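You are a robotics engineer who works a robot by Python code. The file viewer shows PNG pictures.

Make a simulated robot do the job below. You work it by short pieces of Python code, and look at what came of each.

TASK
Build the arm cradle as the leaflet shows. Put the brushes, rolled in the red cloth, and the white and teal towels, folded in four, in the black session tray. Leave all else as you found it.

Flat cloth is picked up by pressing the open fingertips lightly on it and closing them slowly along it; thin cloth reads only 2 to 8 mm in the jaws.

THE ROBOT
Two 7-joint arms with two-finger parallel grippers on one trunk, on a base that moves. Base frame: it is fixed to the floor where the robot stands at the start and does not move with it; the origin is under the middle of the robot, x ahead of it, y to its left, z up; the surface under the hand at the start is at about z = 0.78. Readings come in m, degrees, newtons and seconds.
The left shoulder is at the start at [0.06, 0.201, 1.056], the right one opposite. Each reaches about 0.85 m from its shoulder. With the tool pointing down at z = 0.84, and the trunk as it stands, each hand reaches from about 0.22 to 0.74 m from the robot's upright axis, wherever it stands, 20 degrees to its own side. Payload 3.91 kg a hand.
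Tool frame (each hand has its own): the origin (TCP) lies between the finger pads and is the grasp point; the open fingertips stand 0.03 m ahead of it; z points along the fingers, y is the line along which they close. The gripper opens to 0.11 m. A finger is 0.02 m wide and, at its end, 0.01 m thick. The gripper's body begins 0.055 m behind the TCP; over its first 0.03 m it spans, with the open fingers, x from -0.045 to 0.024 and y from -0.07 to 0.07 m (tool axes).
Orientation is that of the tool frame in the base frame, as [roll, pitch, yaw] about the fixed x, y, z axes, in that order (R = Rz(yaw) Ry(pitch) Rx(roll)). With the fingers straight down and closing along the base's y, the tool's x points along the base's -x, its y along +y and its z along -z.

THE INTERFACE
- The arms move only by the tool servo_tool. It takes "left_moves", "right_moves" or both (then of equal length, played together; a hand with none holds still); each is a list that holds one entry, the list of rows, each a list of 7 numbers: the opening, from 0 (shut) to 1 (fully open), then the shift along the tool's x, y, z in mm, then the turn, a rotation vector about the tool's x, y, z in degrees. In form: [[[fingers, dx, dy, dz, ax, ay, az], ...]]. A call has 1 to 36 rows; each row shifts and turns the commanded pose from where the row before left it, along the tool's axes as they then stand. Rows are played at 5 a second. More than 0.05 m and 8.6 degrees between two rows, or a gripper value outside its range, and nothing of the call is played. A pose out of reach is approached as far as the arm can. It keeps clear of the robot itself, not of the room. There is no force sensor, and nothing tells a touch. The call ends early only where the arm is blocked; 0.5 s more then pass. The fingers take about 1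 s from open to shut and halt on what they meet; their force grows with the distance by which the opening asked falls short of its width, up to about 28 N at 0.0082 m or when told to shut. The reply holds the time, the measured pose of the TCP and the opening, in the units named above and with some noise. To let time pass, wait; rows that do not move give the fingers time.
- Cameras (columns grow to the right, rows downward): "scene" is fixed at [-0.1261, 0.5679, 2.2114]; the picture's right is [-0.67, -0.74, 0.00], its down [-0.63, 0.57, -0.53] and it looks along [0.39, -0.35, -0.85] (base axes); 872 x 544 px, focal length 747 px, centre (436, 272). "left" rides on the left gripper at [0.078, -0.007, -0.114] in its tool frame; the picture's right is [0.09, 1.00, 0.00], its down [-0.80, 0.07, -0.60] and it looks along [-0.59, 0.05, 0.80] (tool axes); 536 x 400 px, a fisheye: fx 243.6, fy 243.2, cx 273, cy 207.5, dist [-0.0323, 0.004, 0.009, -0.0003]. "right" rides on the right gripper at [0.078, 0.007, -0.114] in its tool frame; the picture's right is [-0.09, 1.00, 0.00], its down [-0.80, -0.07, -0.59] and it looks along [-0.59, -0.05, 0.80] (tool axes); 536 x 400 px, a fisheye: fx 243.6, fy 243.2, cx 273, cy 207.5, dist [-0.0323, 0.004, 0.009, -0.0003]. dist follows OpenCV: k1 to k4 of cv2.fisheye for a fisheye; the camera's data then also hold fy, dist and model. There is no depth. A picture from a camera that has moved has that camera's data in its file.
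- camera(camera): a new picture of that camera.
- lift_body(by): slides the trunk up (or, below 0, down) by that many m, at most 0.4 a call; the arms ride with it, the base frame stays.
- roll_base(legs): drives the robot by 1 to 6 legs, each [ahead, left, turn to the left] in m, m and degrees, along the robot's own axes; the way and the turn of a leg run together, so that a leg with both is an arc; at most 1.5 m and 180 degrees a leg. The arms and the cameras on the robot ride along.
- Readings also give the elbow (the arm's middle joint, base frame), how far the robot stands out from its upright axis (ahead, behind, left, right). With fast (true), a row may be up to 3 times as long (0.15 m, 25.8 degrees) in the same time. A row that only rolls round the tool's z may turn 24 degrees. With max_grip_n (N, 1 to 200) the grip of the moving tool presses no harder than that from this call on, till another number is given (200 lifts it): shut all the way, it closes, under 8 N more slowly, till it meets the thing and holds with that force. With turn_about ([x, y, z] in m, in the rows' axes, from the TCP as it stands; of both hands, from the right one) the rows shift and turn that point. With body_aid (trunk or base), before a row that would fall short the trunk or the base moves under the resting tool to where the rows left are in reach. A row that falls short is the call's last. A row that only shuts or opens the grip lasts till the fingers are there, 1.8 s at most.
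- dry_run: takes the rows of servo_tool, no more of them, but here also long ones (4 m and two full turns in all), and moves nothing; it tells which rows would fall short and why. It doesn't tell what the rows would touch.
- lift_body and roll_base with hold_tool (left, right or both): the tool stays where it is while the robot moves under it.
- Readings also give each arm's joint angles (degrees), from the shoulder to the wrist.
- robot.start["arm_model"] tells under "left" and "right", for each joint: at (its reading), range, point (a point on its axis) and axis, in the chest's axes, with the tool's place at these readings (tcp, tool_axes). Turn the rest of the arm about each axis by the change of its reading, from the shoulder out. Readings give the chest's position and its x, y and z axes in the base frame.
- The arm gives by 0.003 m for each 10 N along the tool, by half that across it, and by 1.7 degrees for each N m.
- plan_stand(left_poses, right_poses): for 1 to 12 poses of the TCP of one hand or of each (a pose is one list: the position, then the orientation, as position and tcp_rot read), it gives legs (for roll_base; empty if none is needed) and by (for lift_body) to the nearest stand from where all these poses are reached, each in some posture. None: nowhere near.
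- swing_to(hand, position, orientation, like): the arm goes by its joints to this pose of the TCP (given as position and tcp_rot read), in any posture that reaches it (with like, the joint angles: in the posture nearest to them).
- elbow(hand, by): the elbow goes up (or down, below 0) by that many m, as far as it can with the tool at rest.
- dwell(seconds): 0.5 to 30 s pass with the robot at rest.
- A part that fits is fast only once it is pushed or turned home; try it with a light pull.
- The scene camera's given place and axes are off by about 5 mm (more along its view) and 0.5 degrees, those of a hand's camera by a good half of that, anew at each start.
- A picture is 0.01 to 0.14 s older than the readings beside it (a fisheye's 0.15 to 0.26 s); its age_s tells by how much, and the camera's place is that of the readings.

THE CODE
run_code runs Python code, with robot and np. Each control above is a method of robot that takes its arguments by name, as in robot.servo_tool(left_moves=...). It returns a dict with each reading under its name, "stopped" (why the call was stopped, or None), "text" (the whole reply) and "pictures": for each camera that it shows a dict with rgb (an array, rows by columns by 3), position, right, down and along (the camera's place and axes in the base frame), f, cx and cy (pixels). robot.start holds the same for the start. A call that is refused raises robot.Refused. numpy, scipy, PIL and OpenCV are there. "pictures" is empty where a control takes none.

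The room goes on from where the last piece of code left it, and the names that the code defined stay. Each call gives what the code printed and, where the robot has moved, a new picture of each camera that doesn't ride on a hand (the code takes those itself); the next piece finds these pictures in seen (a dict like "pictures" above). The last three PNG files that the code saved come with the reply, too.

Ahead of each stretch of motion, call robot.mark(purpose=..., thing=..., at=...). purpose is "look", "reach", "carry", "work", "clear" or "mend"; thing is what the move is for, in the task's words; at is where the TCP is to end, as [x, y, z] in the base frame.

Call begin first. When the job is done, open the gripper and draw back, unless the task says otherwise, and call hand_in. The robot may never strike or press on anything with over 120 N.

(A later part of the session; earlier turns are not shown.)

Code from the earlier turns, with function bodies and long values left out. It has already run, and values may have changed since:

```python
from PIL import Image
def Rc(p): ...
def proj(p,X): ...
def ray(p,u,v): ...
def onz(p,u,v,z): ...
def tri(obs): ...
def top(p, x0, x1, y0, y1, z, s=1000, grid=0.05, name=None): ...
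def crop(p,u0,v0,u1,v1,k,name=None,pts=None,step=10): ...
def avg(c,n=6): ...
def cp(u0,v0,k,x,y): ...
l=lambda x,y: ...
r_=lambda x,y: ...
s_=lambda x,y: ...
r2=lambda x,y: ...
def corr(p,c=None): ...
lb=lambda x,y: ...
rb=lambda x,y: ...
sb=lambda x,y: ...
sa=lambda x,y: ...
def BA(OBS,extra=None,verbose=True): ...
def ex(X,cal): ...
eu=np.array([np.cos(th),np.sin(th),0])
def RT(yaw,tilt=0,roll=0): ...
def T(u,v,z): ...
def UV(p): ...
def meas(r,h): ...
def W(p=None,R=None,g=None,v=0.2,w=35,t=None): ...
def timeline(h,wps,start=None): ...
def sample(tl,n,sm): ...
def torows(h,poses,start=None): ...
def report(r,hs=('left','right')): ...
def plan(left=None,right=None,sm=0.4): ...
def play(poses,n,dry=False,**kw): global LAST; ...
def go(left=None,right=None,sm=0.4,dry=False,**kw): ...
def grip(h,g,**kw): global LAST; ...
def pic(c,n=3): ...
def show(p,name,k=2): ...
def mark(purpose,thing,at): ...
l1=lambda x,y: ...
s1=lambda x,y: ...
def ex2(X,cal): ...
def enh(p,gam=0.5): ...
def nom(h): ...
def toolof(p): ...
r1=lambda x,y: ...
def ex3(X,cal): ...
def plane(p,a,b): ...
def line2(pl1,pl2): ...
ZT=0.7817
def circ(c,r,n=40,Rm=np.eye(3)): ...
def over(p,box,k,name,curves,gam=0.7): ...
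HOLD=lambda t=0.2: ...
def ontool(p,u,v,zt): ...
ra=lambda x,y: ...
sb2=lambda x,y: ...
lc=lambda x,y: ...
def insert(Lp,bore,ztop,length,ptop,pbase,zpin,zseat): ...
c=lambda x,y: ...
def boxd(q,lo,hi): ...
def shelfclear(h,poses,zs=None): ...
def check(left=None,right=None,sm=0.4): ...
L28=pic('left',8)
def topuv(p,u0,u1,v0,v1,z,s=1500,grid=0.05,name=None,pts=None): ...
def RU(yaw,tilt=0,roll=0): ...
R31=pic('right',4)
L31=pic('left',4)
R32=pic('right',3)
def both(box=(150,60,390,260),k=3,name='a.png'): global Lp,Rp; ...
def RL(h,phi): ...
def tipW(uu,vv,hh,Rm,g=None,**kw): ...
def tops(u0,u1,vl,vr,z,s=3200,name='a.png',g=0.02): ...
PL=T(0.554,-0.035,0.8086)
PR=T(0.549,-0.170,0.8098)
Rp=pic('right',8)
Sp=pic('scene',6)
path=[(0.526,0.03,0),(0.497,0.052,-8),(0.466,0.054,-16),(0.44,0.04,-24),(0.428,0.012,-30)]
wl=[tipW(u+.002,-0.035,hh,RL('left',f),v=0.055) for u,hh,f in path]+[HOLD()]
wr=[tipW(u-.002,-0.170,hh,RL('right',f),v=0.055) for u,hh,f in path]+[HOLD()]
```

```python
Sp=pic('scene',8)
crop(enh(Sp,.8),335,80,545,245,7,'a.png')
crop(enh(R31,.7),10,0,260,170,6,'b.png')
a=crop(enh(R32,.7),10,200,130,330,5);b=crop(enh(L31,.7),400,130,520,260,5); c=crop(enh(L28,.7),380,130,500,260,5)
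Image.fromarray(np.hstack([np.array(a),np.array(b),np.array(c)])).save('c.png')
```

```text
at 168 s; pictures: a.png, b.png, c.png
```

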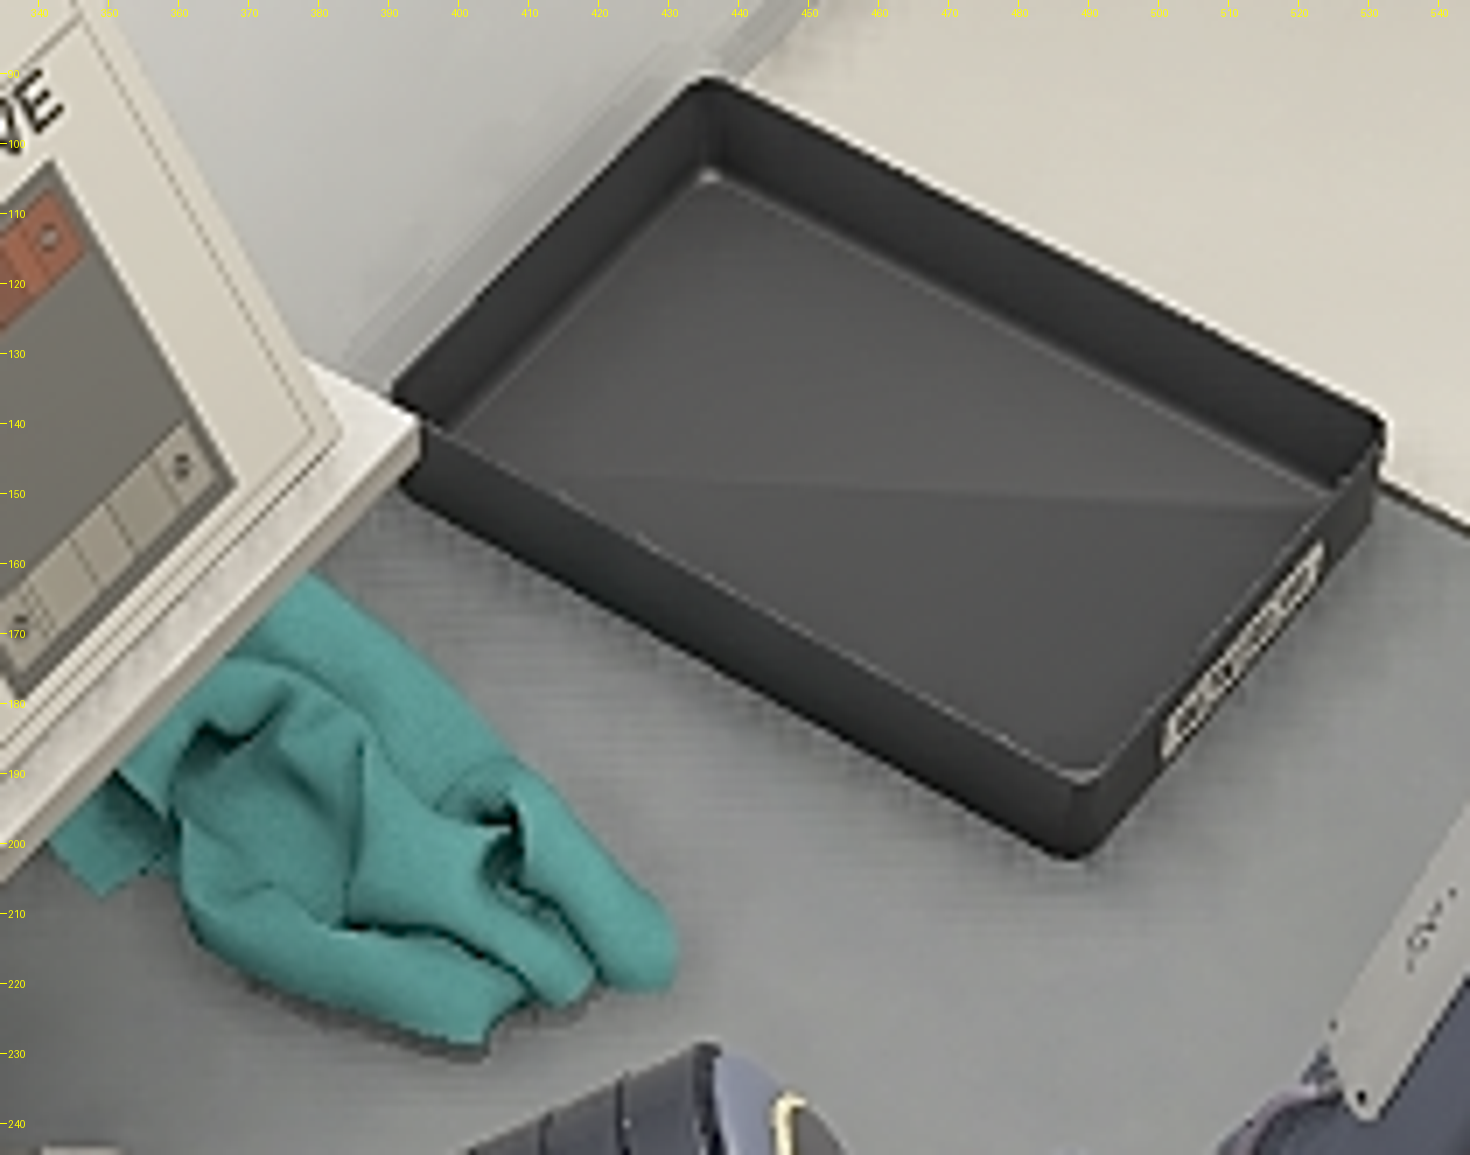

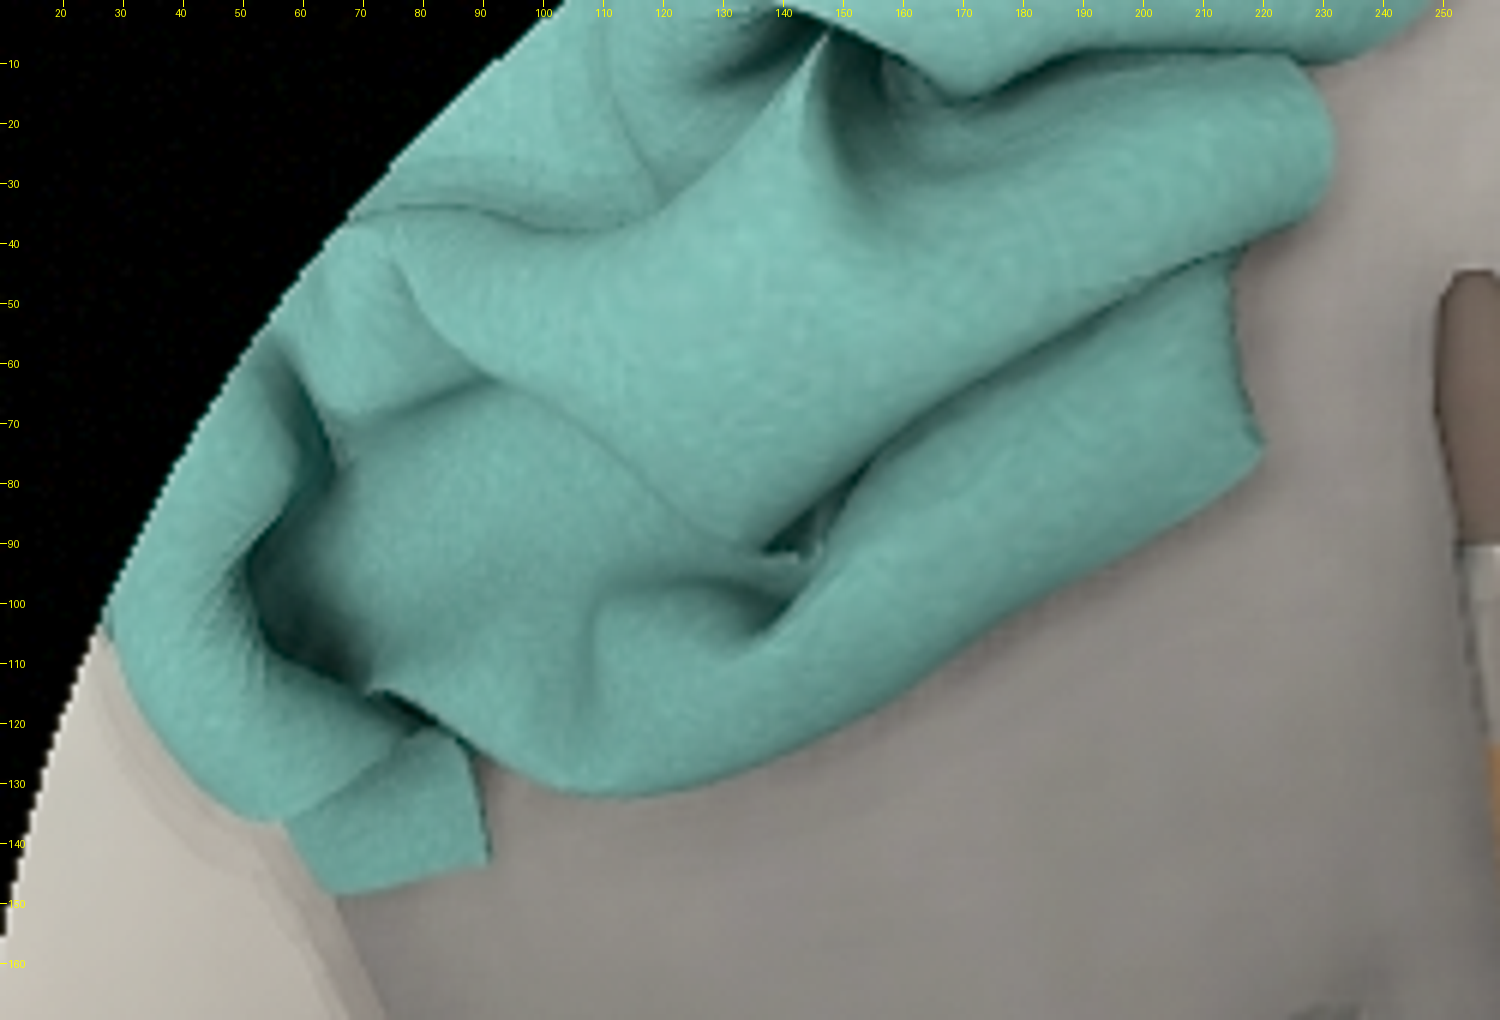

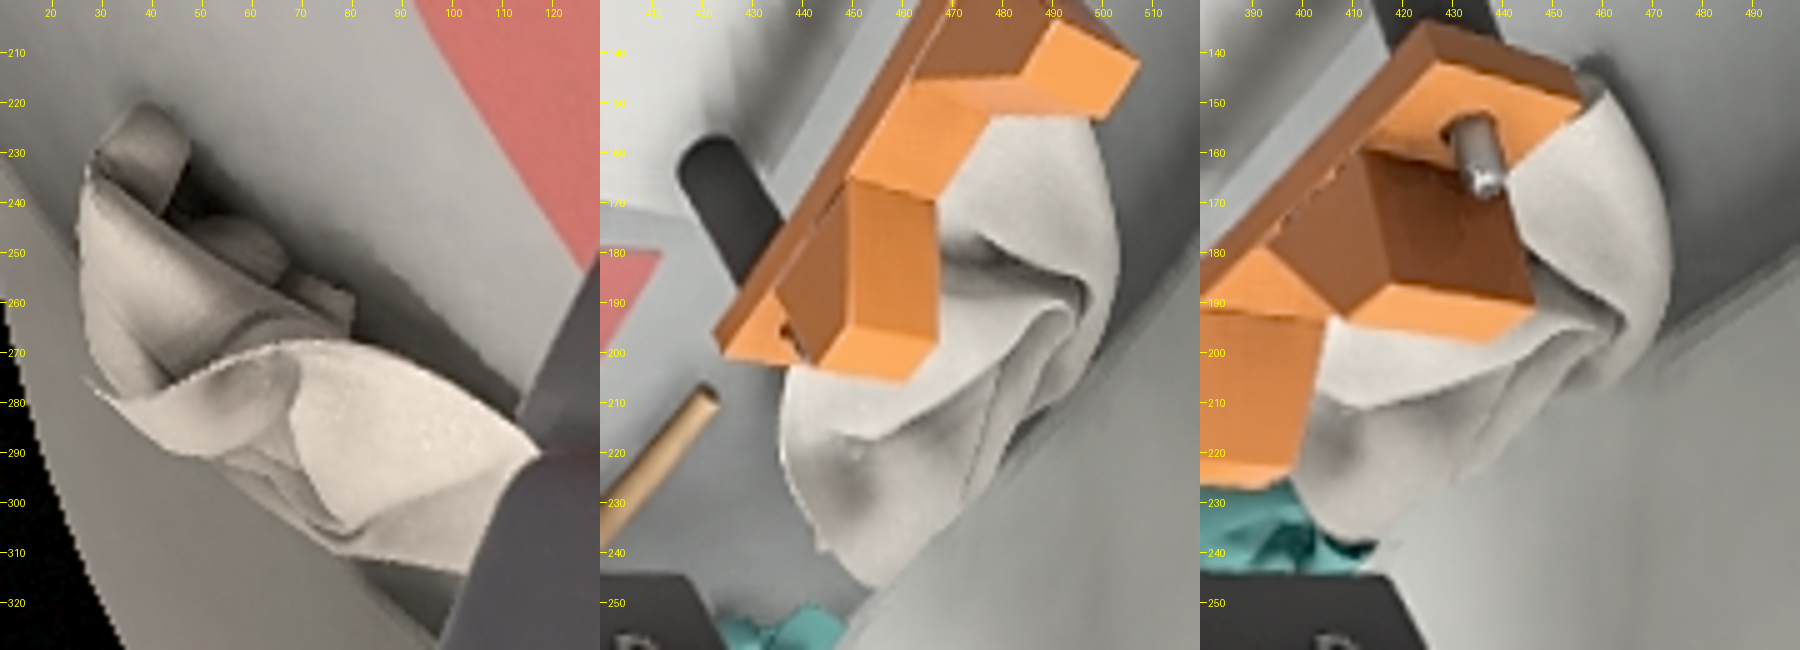

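```python
s=corr(Sp); c=lambda x,y,z:UV(onz(s,*cp(335,80,7,x,y),z))
for z in (0.822,0.828,0.835): print([c(*q,z) for q in [(385,395),(712,68),(1395,424),(1080,790)]])
print('floor',c(709,176,.785),c(1335,487,.785),'foot',c(1076,870,ZT),c(395,487,ZT))
mark('clear','red cloth',T(0.42,-0.10,0.87))
go(left=[tipW(0.423,-0.035,0.014,RL('left',-30),0.2,t=0.6),HOLD(.3)],right=[tipW(0.419,-0.170,0.0145,RL('right',-30),0.2,t=0.6),HOLD(.3)],sm=0.2)
wl=[tipW(0.40,-0.035,0.05,RL('left',-28),v=0.08),W(T(0.44,0.02,0.915),RU(-50,15),0.4,v=0.15),W(T(0.52,0.03,0.94),RU(0,35),v=0.15),HOLD(.2)]
RR=RU(90,30)
wr=[tipW(0.396,-0.170,0.05,RL('right',-28),v=0.08),tipW(0.43,-0.17,0.065,RU(90,20),0.6,v=0.1),HOLD(.4),tipW(0.452,-0.125,0.048,RR,v=0.08),HOLD(.2)]
check(left=wl,right=wr)
```

```text
[array([ 0.8138, -0.3891,  0.822 ]), array([ 0.811 , -0.5873,  0.822 ]), array([ 0.5143, -0.5827,  0.822 ]), array([ 0.5171, -0.3819,  0.822 ])]
[array([ 0.8103, -0.3849,  0.828 ]), array([ 0.8075, -0.5822,  0.828 ]), array([ 0.5121, -0.5776,  0.828 ]), array([ 0.5149, -0.3777,  0.828 ])]
[array([ 0.8063, -0.38  ,  0.835 ]), array([ 0.8035, -0.5764,  0.835 ]), array([ 0.5095, -0.5718,  0.835 ]), array([ 0.5123, -0.3729,  0.835 ])]
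floor [ 0.8014 -0.5717  0.785 ] [ 0.5301 -0.5755  0.785 ] foot [ 0.5145 -0.38    0.7817] [ 0.8081 -0.384   0.7817]
left p [0.405  0.0561 0.8235] uv [ 0.4072 -0.0364] err mm [-0.4 -1.6  2. ] rot err [0.37 0.19 0.2 ] w 0.0223 elbow [0.3134, 0.1734, 1.2758] q [-21.8, 53.6, 8.9, 125.0, -108.4, 45.4, 51.6]
right p [ 0.433  -0.0753  0.8204] uv [ 0.405  -0.1708] err mm [ 1.1 -0.5 -1.6] rot err [ 0.02 -0.1  -0.1 ] w 0.0219 elbow [0.3101, -0.2224, 1.2857] q [-13.5, 48.9, 3.0, 126.3, -134.9, 29.6, 40.7]
t 169.1 stopped None chest [0.0019, 0.0007, 1.0546]
left shelf clearance min 0.125 at row 15; wrist reach max 0.340
right shelf clearance min 0.162 at row 14; wrist reach max 0.441
every row is in reach
at 169 s; pictures: scene
```

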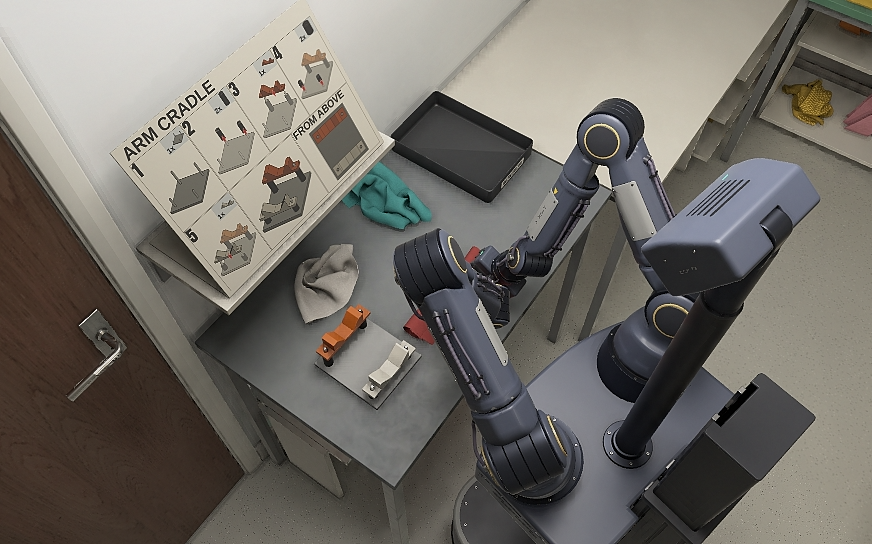

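```python
mark('reach','brush roll',T(0.452,-0.12,0.82))
go(left=wl,right=wr)
Lp=pic('left',6); Rp=pic('right',4); Sp=pic('scene',4)
show(Lp,'l.png'); crop(enh(Rp,.7),150,30,400,260,5,'r.png')
topuv(Sp,0.33,0.55,-0.28,0.06,ZT+.012,3500,0.02,name='a.png')
```

```text
left p [0.4989 0.1458 0.9413] uv [0.5189 0.0298] err mm [-1.  -0.4  1.3] rot err [-0.08 -0.02  0.14] w 0.0431 elbow [0.2233, 0.2402, 1.3474] q [-21.9, 31.3, -6.4, 117.7, -86.8, 30.1, 102.5]
right p [ 0.4719 -0.0346  0.8547] uv [ 0.452  -0.1399] err mm [-0.   0.1 -0.8] rot err [-0.19 -0.04  0.  ] w 0.0653 elbow [0.3002, -0.1109, 1.2781] q [-33.8, 58.4, -38.9, 95.4, -124.5, -54.9, 45.5]
t 173.9 stopped None chest [0.0029, 0.0, 1.0569]
at 174 s; pictures: scene, l.png, r.png, a.png
```

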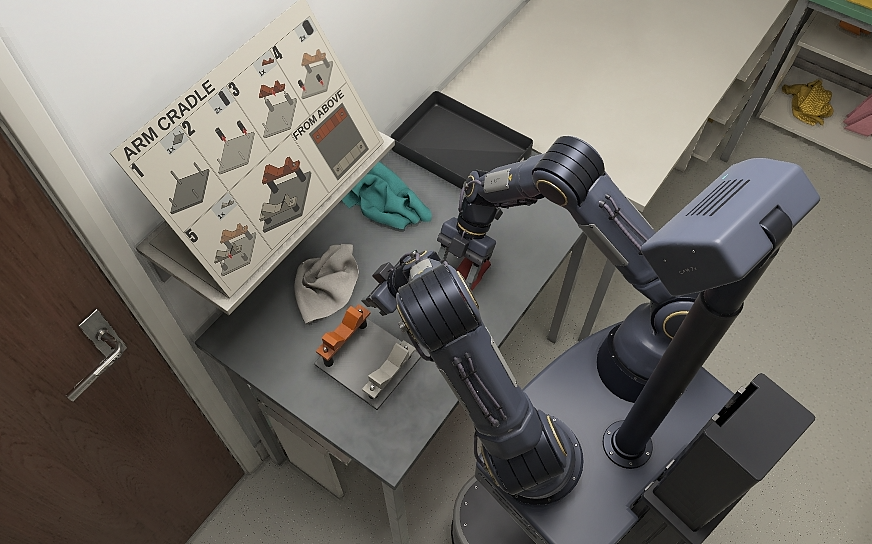

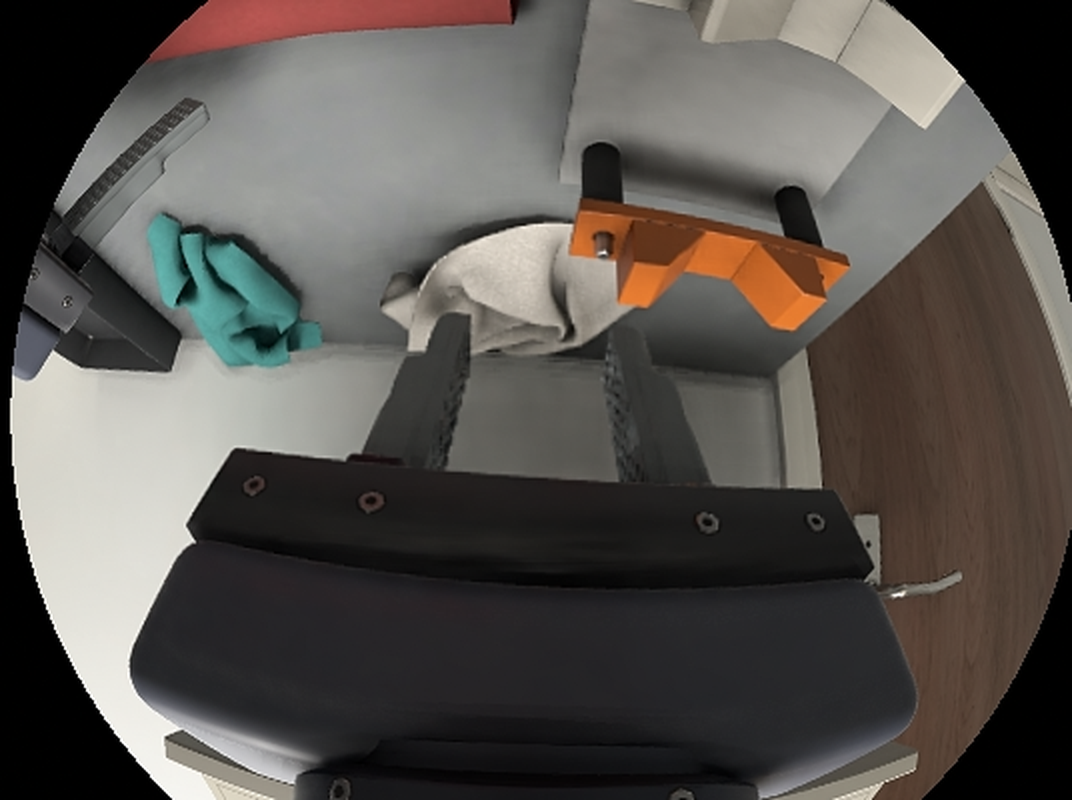

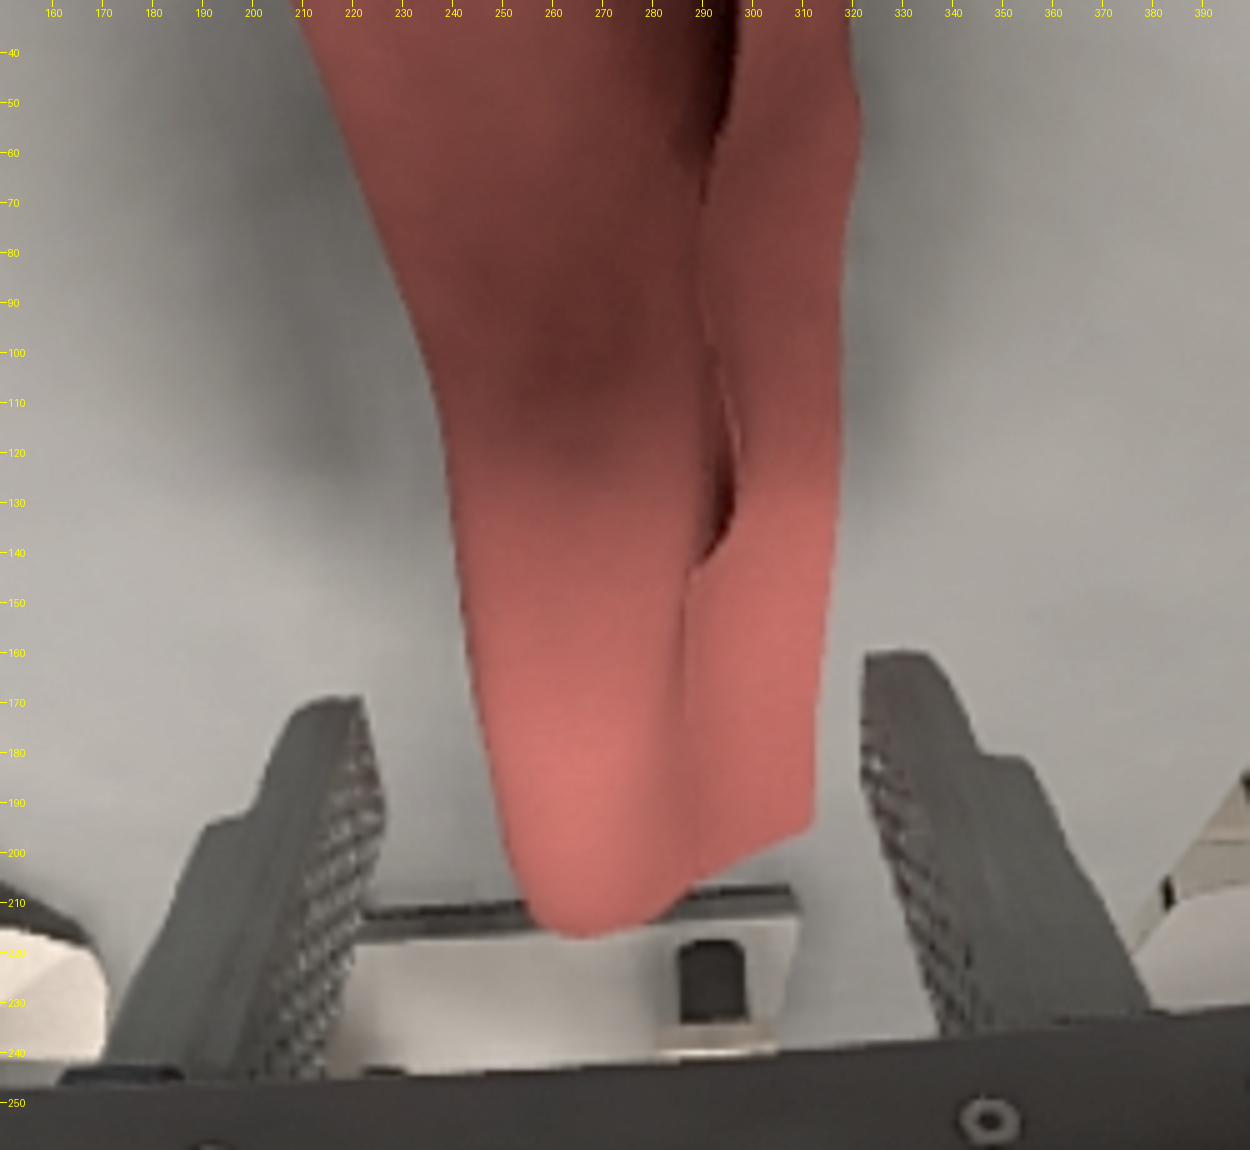

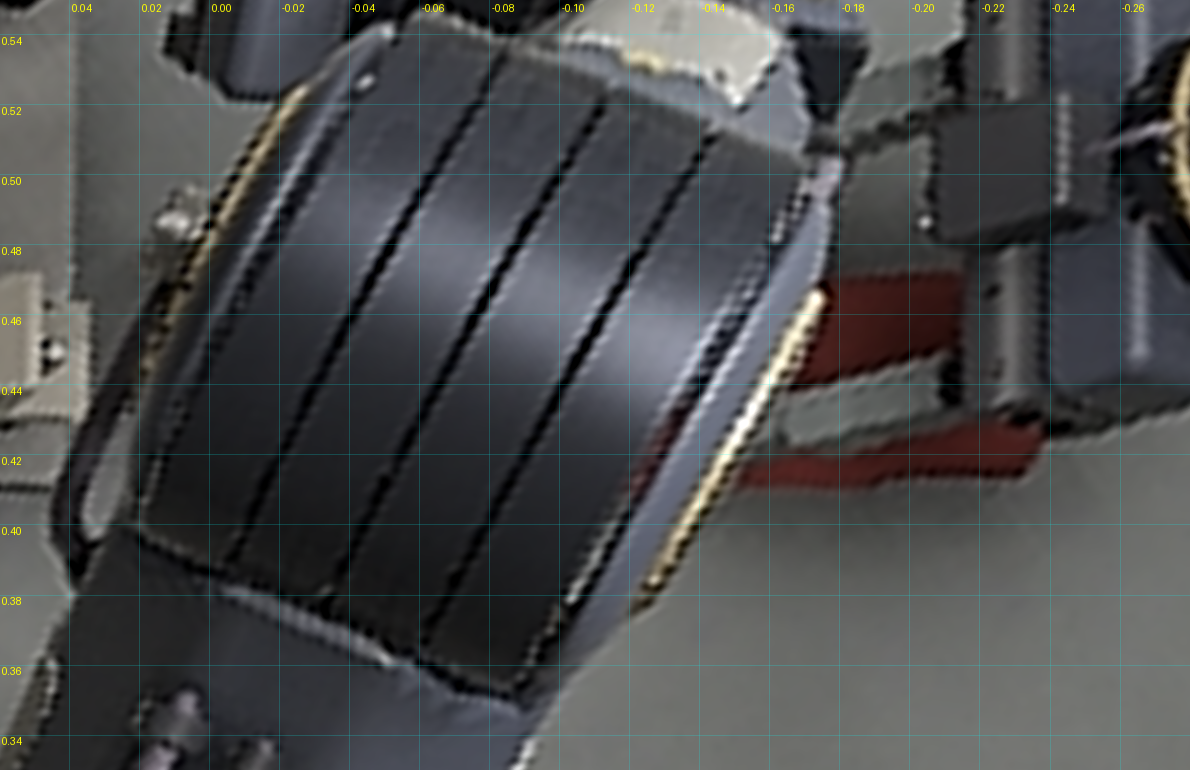

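```python
print(UV(toolof(Rp)[0]))
a=topuv(Rp,0.38,0.52,-0.24,0.04,ZT+.004,4500,0.01); b=topuv(Rp,0.38,0.52,-0.24,0.04,ZT+.014,4500,0.01)
Image.fromarray(np.vstack([np.array(a),np.array(b)])).save('a.png')
RD=RU(0,30)
wr=[tipW(0.455,-0.10,0.009,RR),tipW(0.455,-0.11,0.09,RR),tipW(0.58,-0.36,0.10,RU(20,30)),tipW(0.663,-0.46,0.07,RD),tipW(0.663,-0.42,0.014,RD)]
check(right=wr)
```

```text
[ 0.4531 -0.1398  0.8542]
right shelf clearance min 0.124 at row 5; wrist reach max 0.580
every row is in reach
at 174 s; pictures: scene, a.png
```

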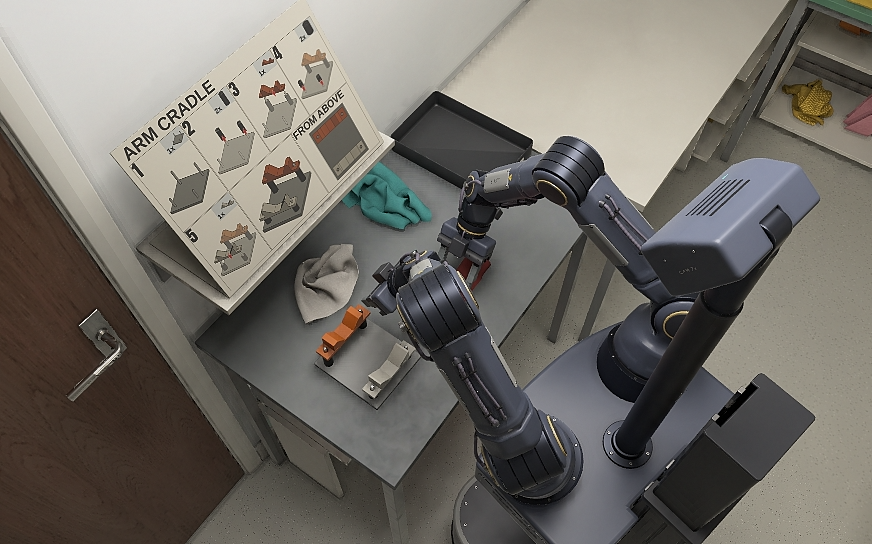

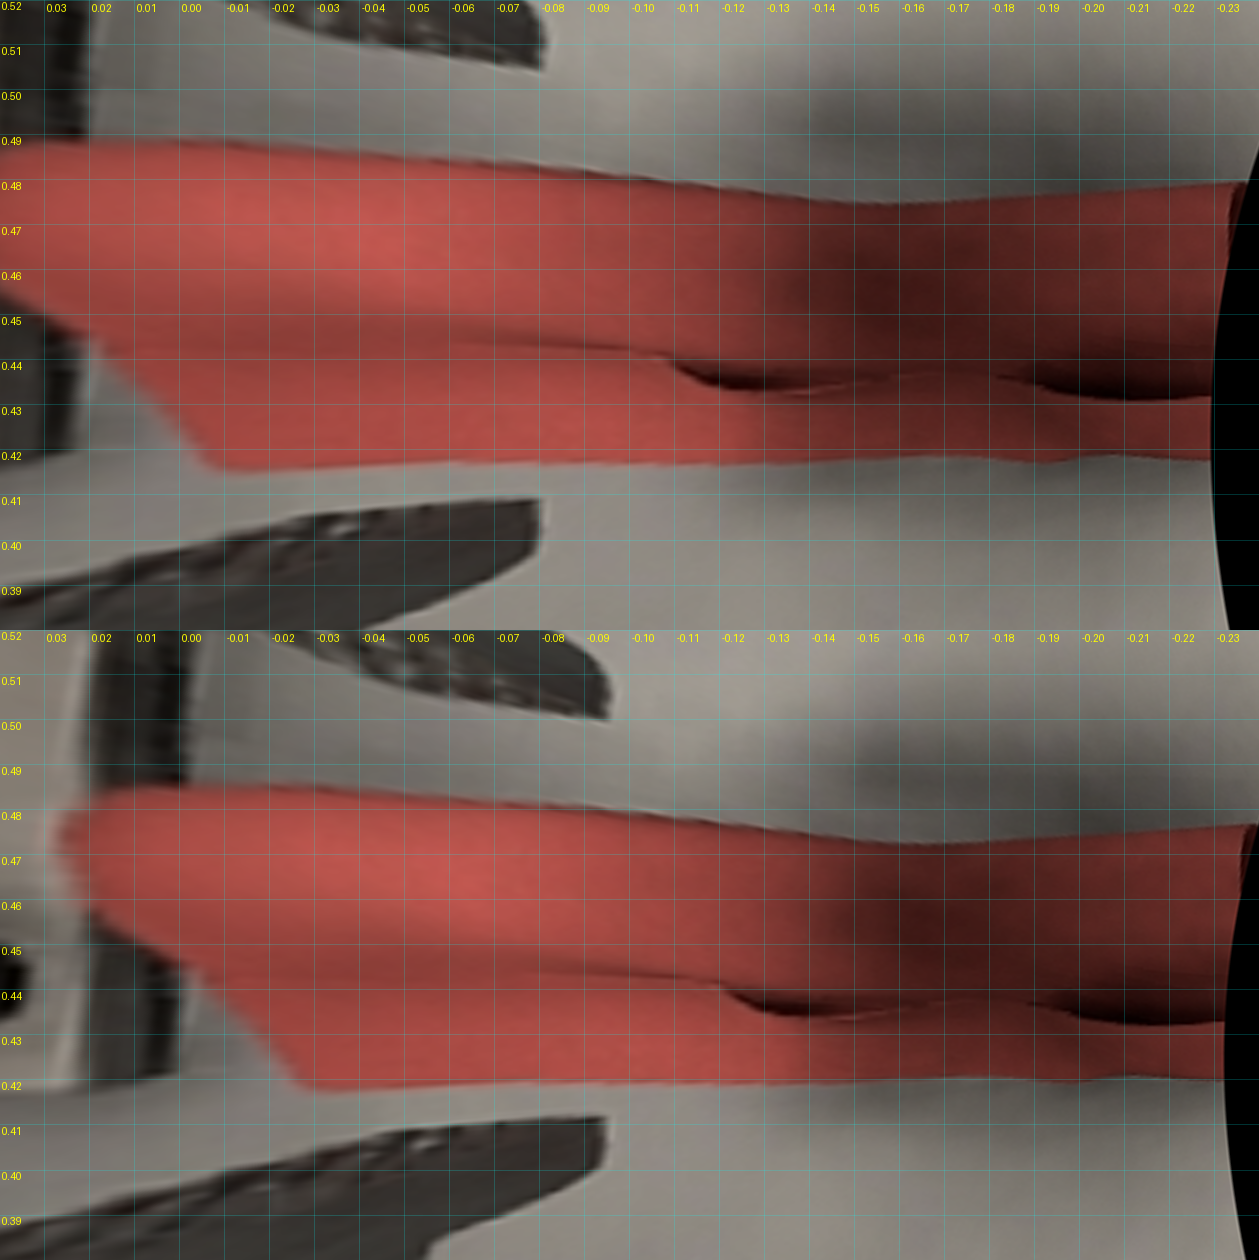

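```python
go(right=[tipW(0.460,-0.108,0.03,RR,0.47,v=0.07),tipW(0.460,-0.100,0.0085,RR,v=0.05)],sm=0.3)
r=go(right=[tipW(0.458,-0.100,0.0085,RR,0.0,t=1.0),HOLD(.6)],sm=0.1,max_grip_n=6)
Rp=pic('right',3); crop(enh(Rp,.7),170,50,380,250,5,'r.png')
```

```text
right p [ 0.4737 -0.0092  0.8148] uv [ 0.4595 -0.1155] err mm [-0.4 -0.6 -1.2] rot err [-0.14  0.15 -0.  ] w 0.0521 elbow [0.3165, -0.0963, 1.2503] q [-32.9, 64.6, -35.5, 92.6, -120.9, -51.4, 44.8]
t 175.2 stopped None chest [0.0028, 0.0001, 1.0569]
right p [ 0.4708 -0.0089  0.8148] uv [ 0.4567 -0.1146] err mm [-1.3  0.1 -1.2] rot err [-0.19 -0.04 -0.1 ] w 0.0278 elbow [0.3141, -0.0979, 1.2501] q [-33.1, 64.4, -35.5, 93.1, -120.8, -51.0, 44.6]
t 178.9 stopped None chest [0.0029, 0.0001, 1.0569]
at 179 s; pictures: scene, r.png
```

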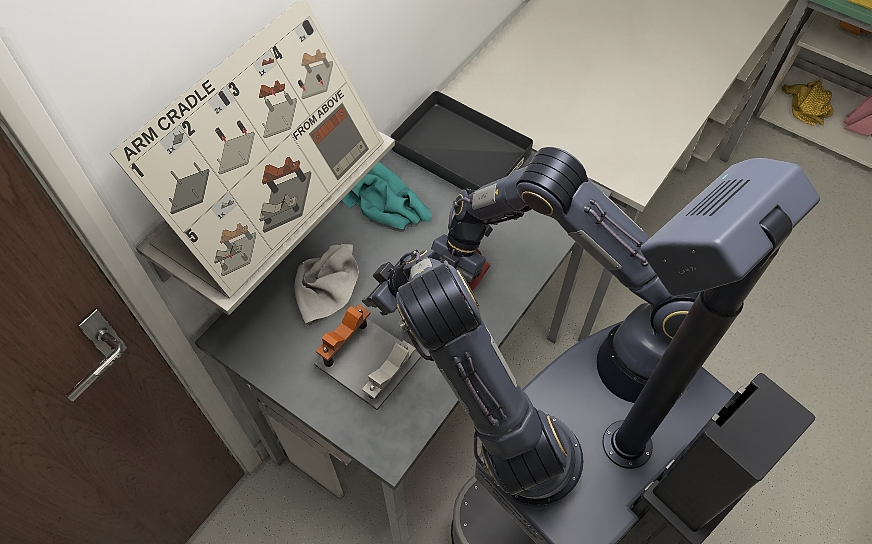

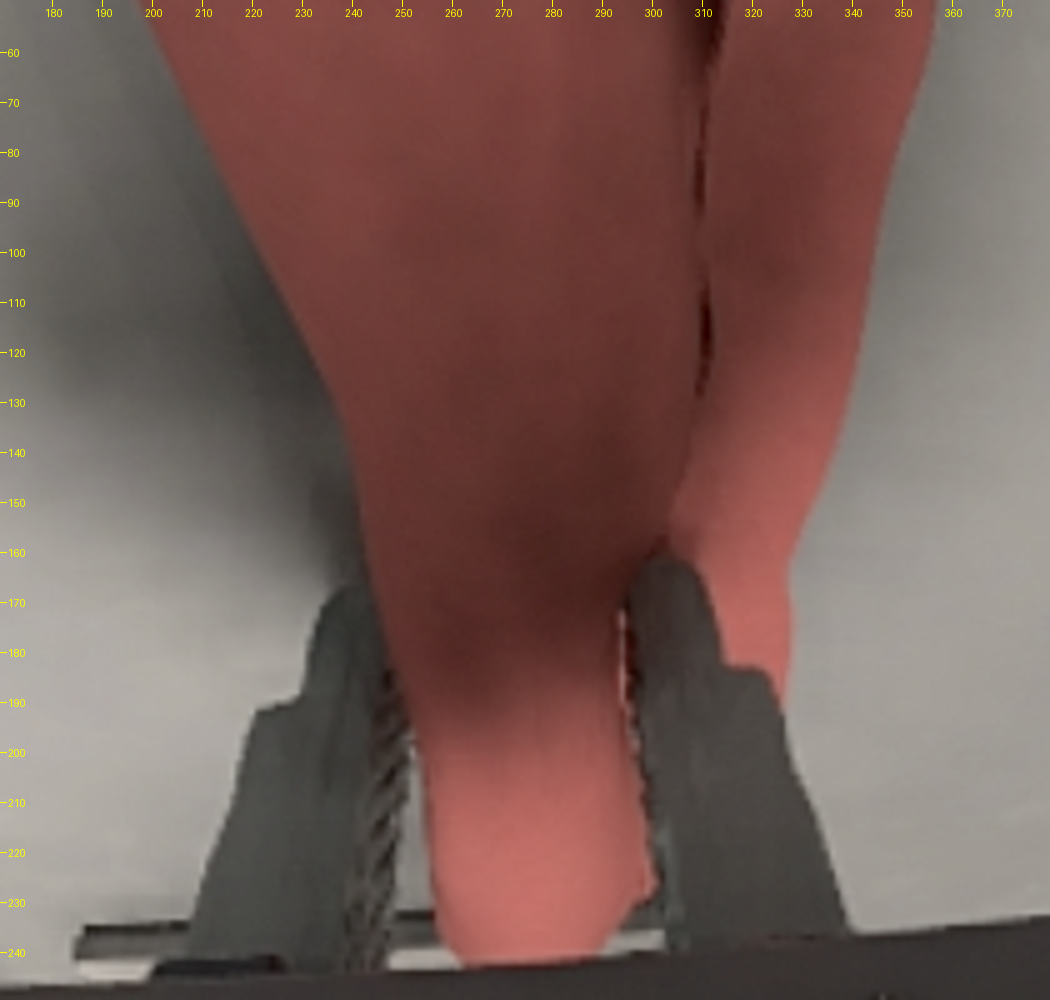

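```python
mark('carry','brush roll',T(0.648,-0.42,0.82))
go(right=[tipW(0.458,-0.105,0.06,RR,v=0.08),tipW(0.48,-0.20,0.095,RU(65,30),v=0.12),HOLD(.3)])
Rp=pic('right',3); Lp=pic('left',3); Sp=pic('scene',4)
crop(enh(Rp,.7),150,0,400,250,4,'r.png'); crop(enh(Lp,.7),0,0,200,200,5,'l.png'); crop(enh(Sp,.7),410,170,540,320,7,'a.png')
```

```text
right p [ 0.5097 -0.1025  0.9021] uv [ 0.4736 -0.2145] err mm [ 0.1 -0.9 -0.4] rot err [-0.02  0.36 -0.1 ] w 0.028 elbow [0.2815, -0.1413, 1.305] q [-33.0, 50.9, -47.1, 97.9, -120.3, -53.4, 59.4]
t 181.8 stopped None chest [0.0029, -0.0002, 1.0569]
at 182 s; pictures: scene, r.png, l.png, a.png
```

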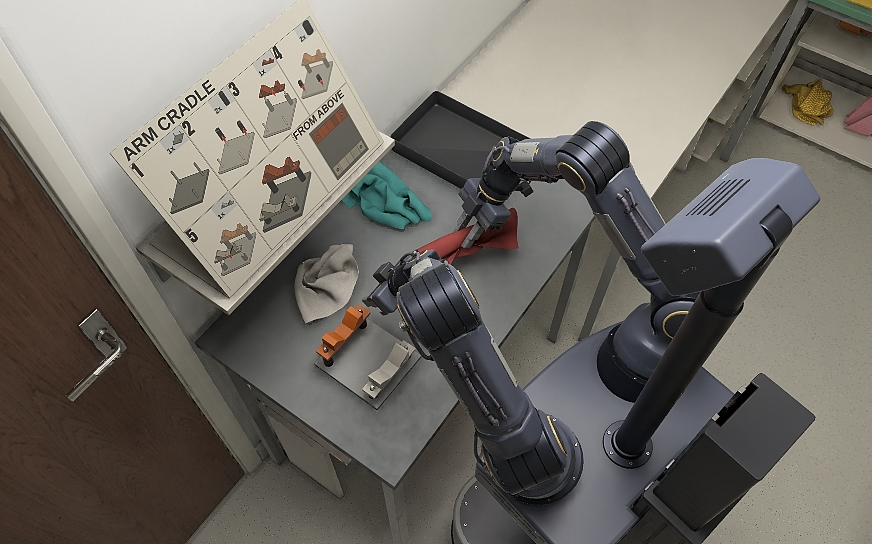

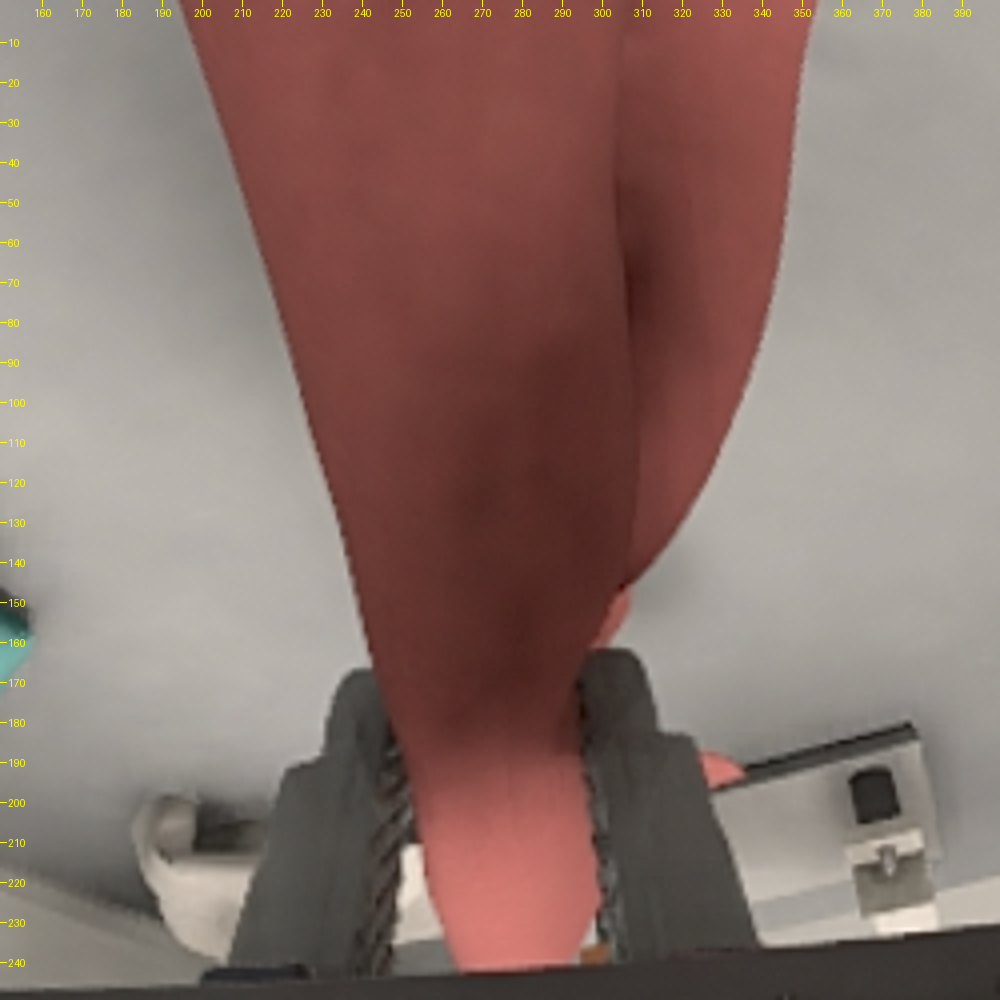

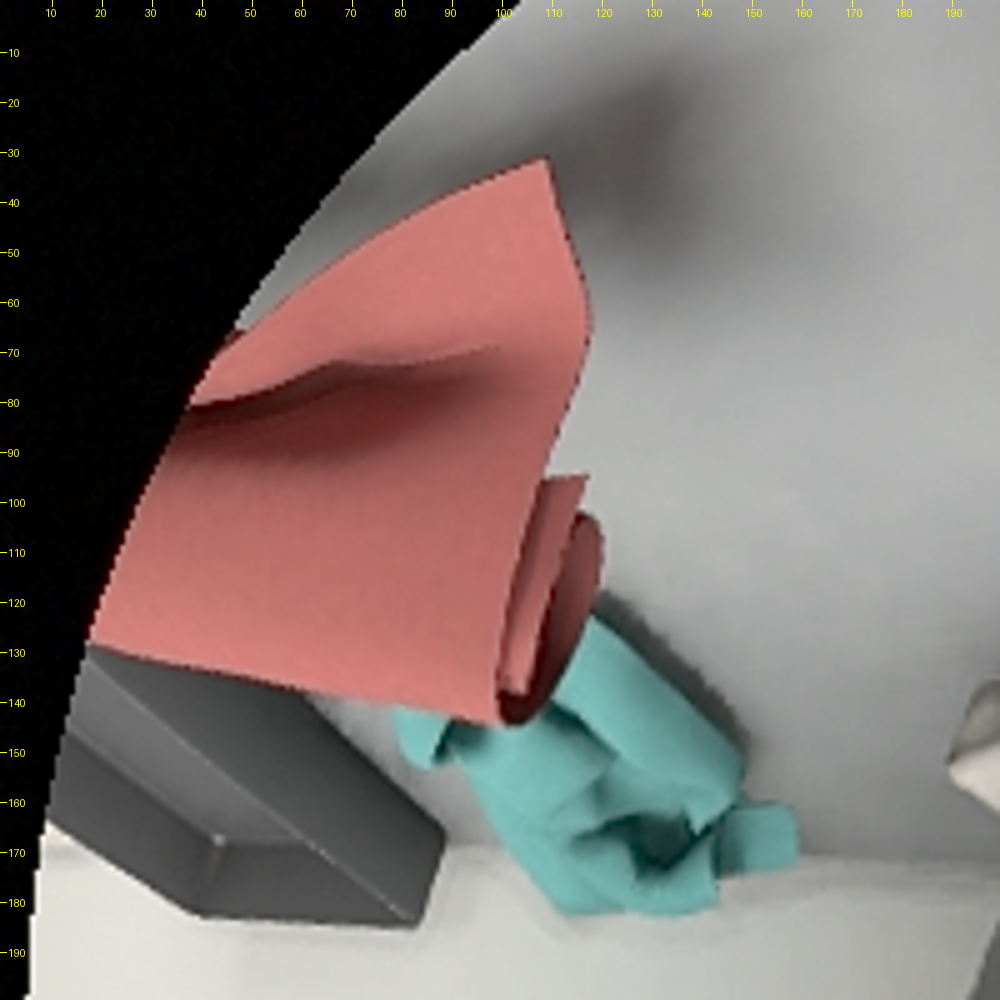

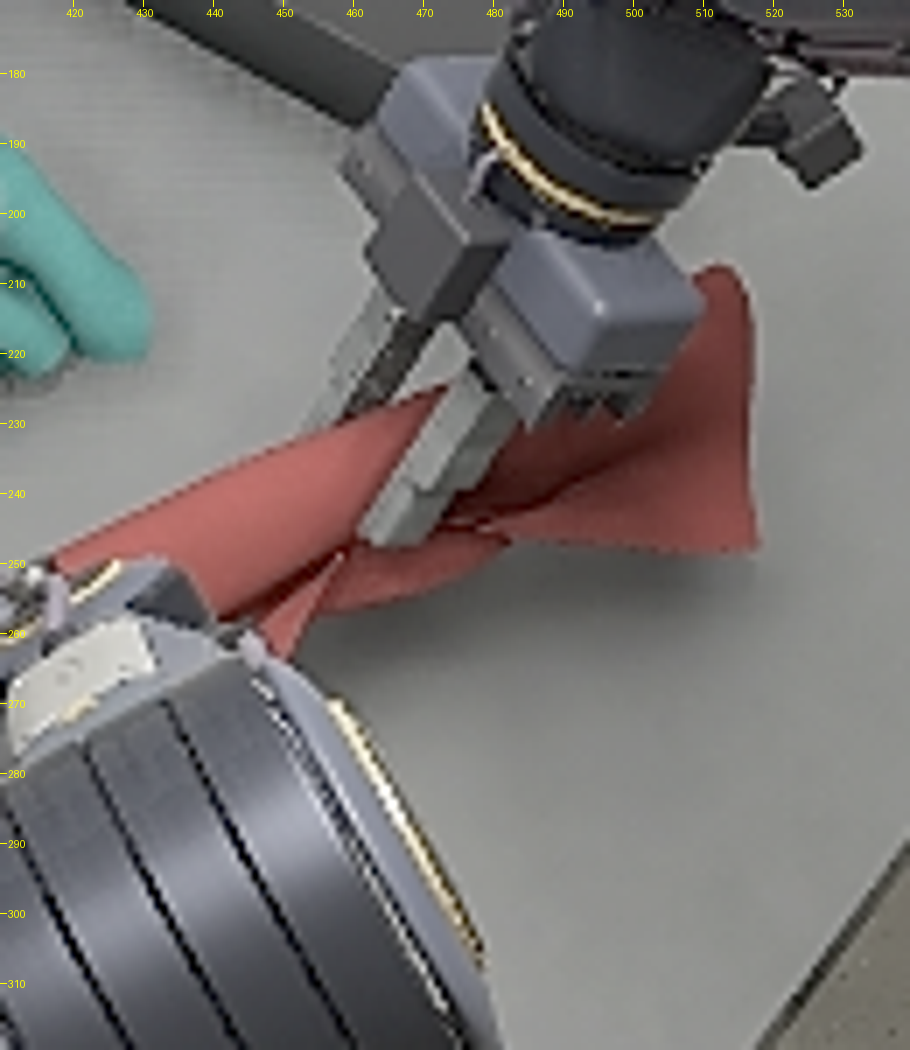

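```python
wr=[tipW(0.58,-0.37,0.12,RU(25,30),v=0.16),tipW(0.672,-0.485,0.112,RD,v=0.14),tipW(0.672,-0.495,0.075,RD,v=0.07),HOLD(.3)]
check(right=wr)
go(right=wr)
Rp=pic('right',3); Lp=pic('left',3); Sp=pic('scene',4)
show(Rp,'r.png'); crop(enh(Sp,.7),380,70,560,220,6,'a.png'); topuv(Rp,0.48,0.85,-0.62,-0.35,ZT+.045,3000,0.02,name='b.png'); print(UV(toolof(Rp)[0]))
```

```text
right shelf clearance min 0.153 at row 0; wrist reach max 0.612
every row is in reach
right p [ 0.7498 -0.3366  0.8817] uv [ 0.6549 -0.4966] err mm [-1.7 -2.1 -0.8] rot err [-0.11  0.08 -0.05] w 0.0274 elbow [0.3874, -0.2101, 1.1454] q [-3.7, 74.9, -63.1, 41.2, -113.1, -53.7, 126.6]
t 186.4 stopped None chest [0.0027, -0.0001, 1.0561]
[ 0.656  -0.4966  0.8818]
at 187 s; pictures: scene, r.png, a.png, b.png
```

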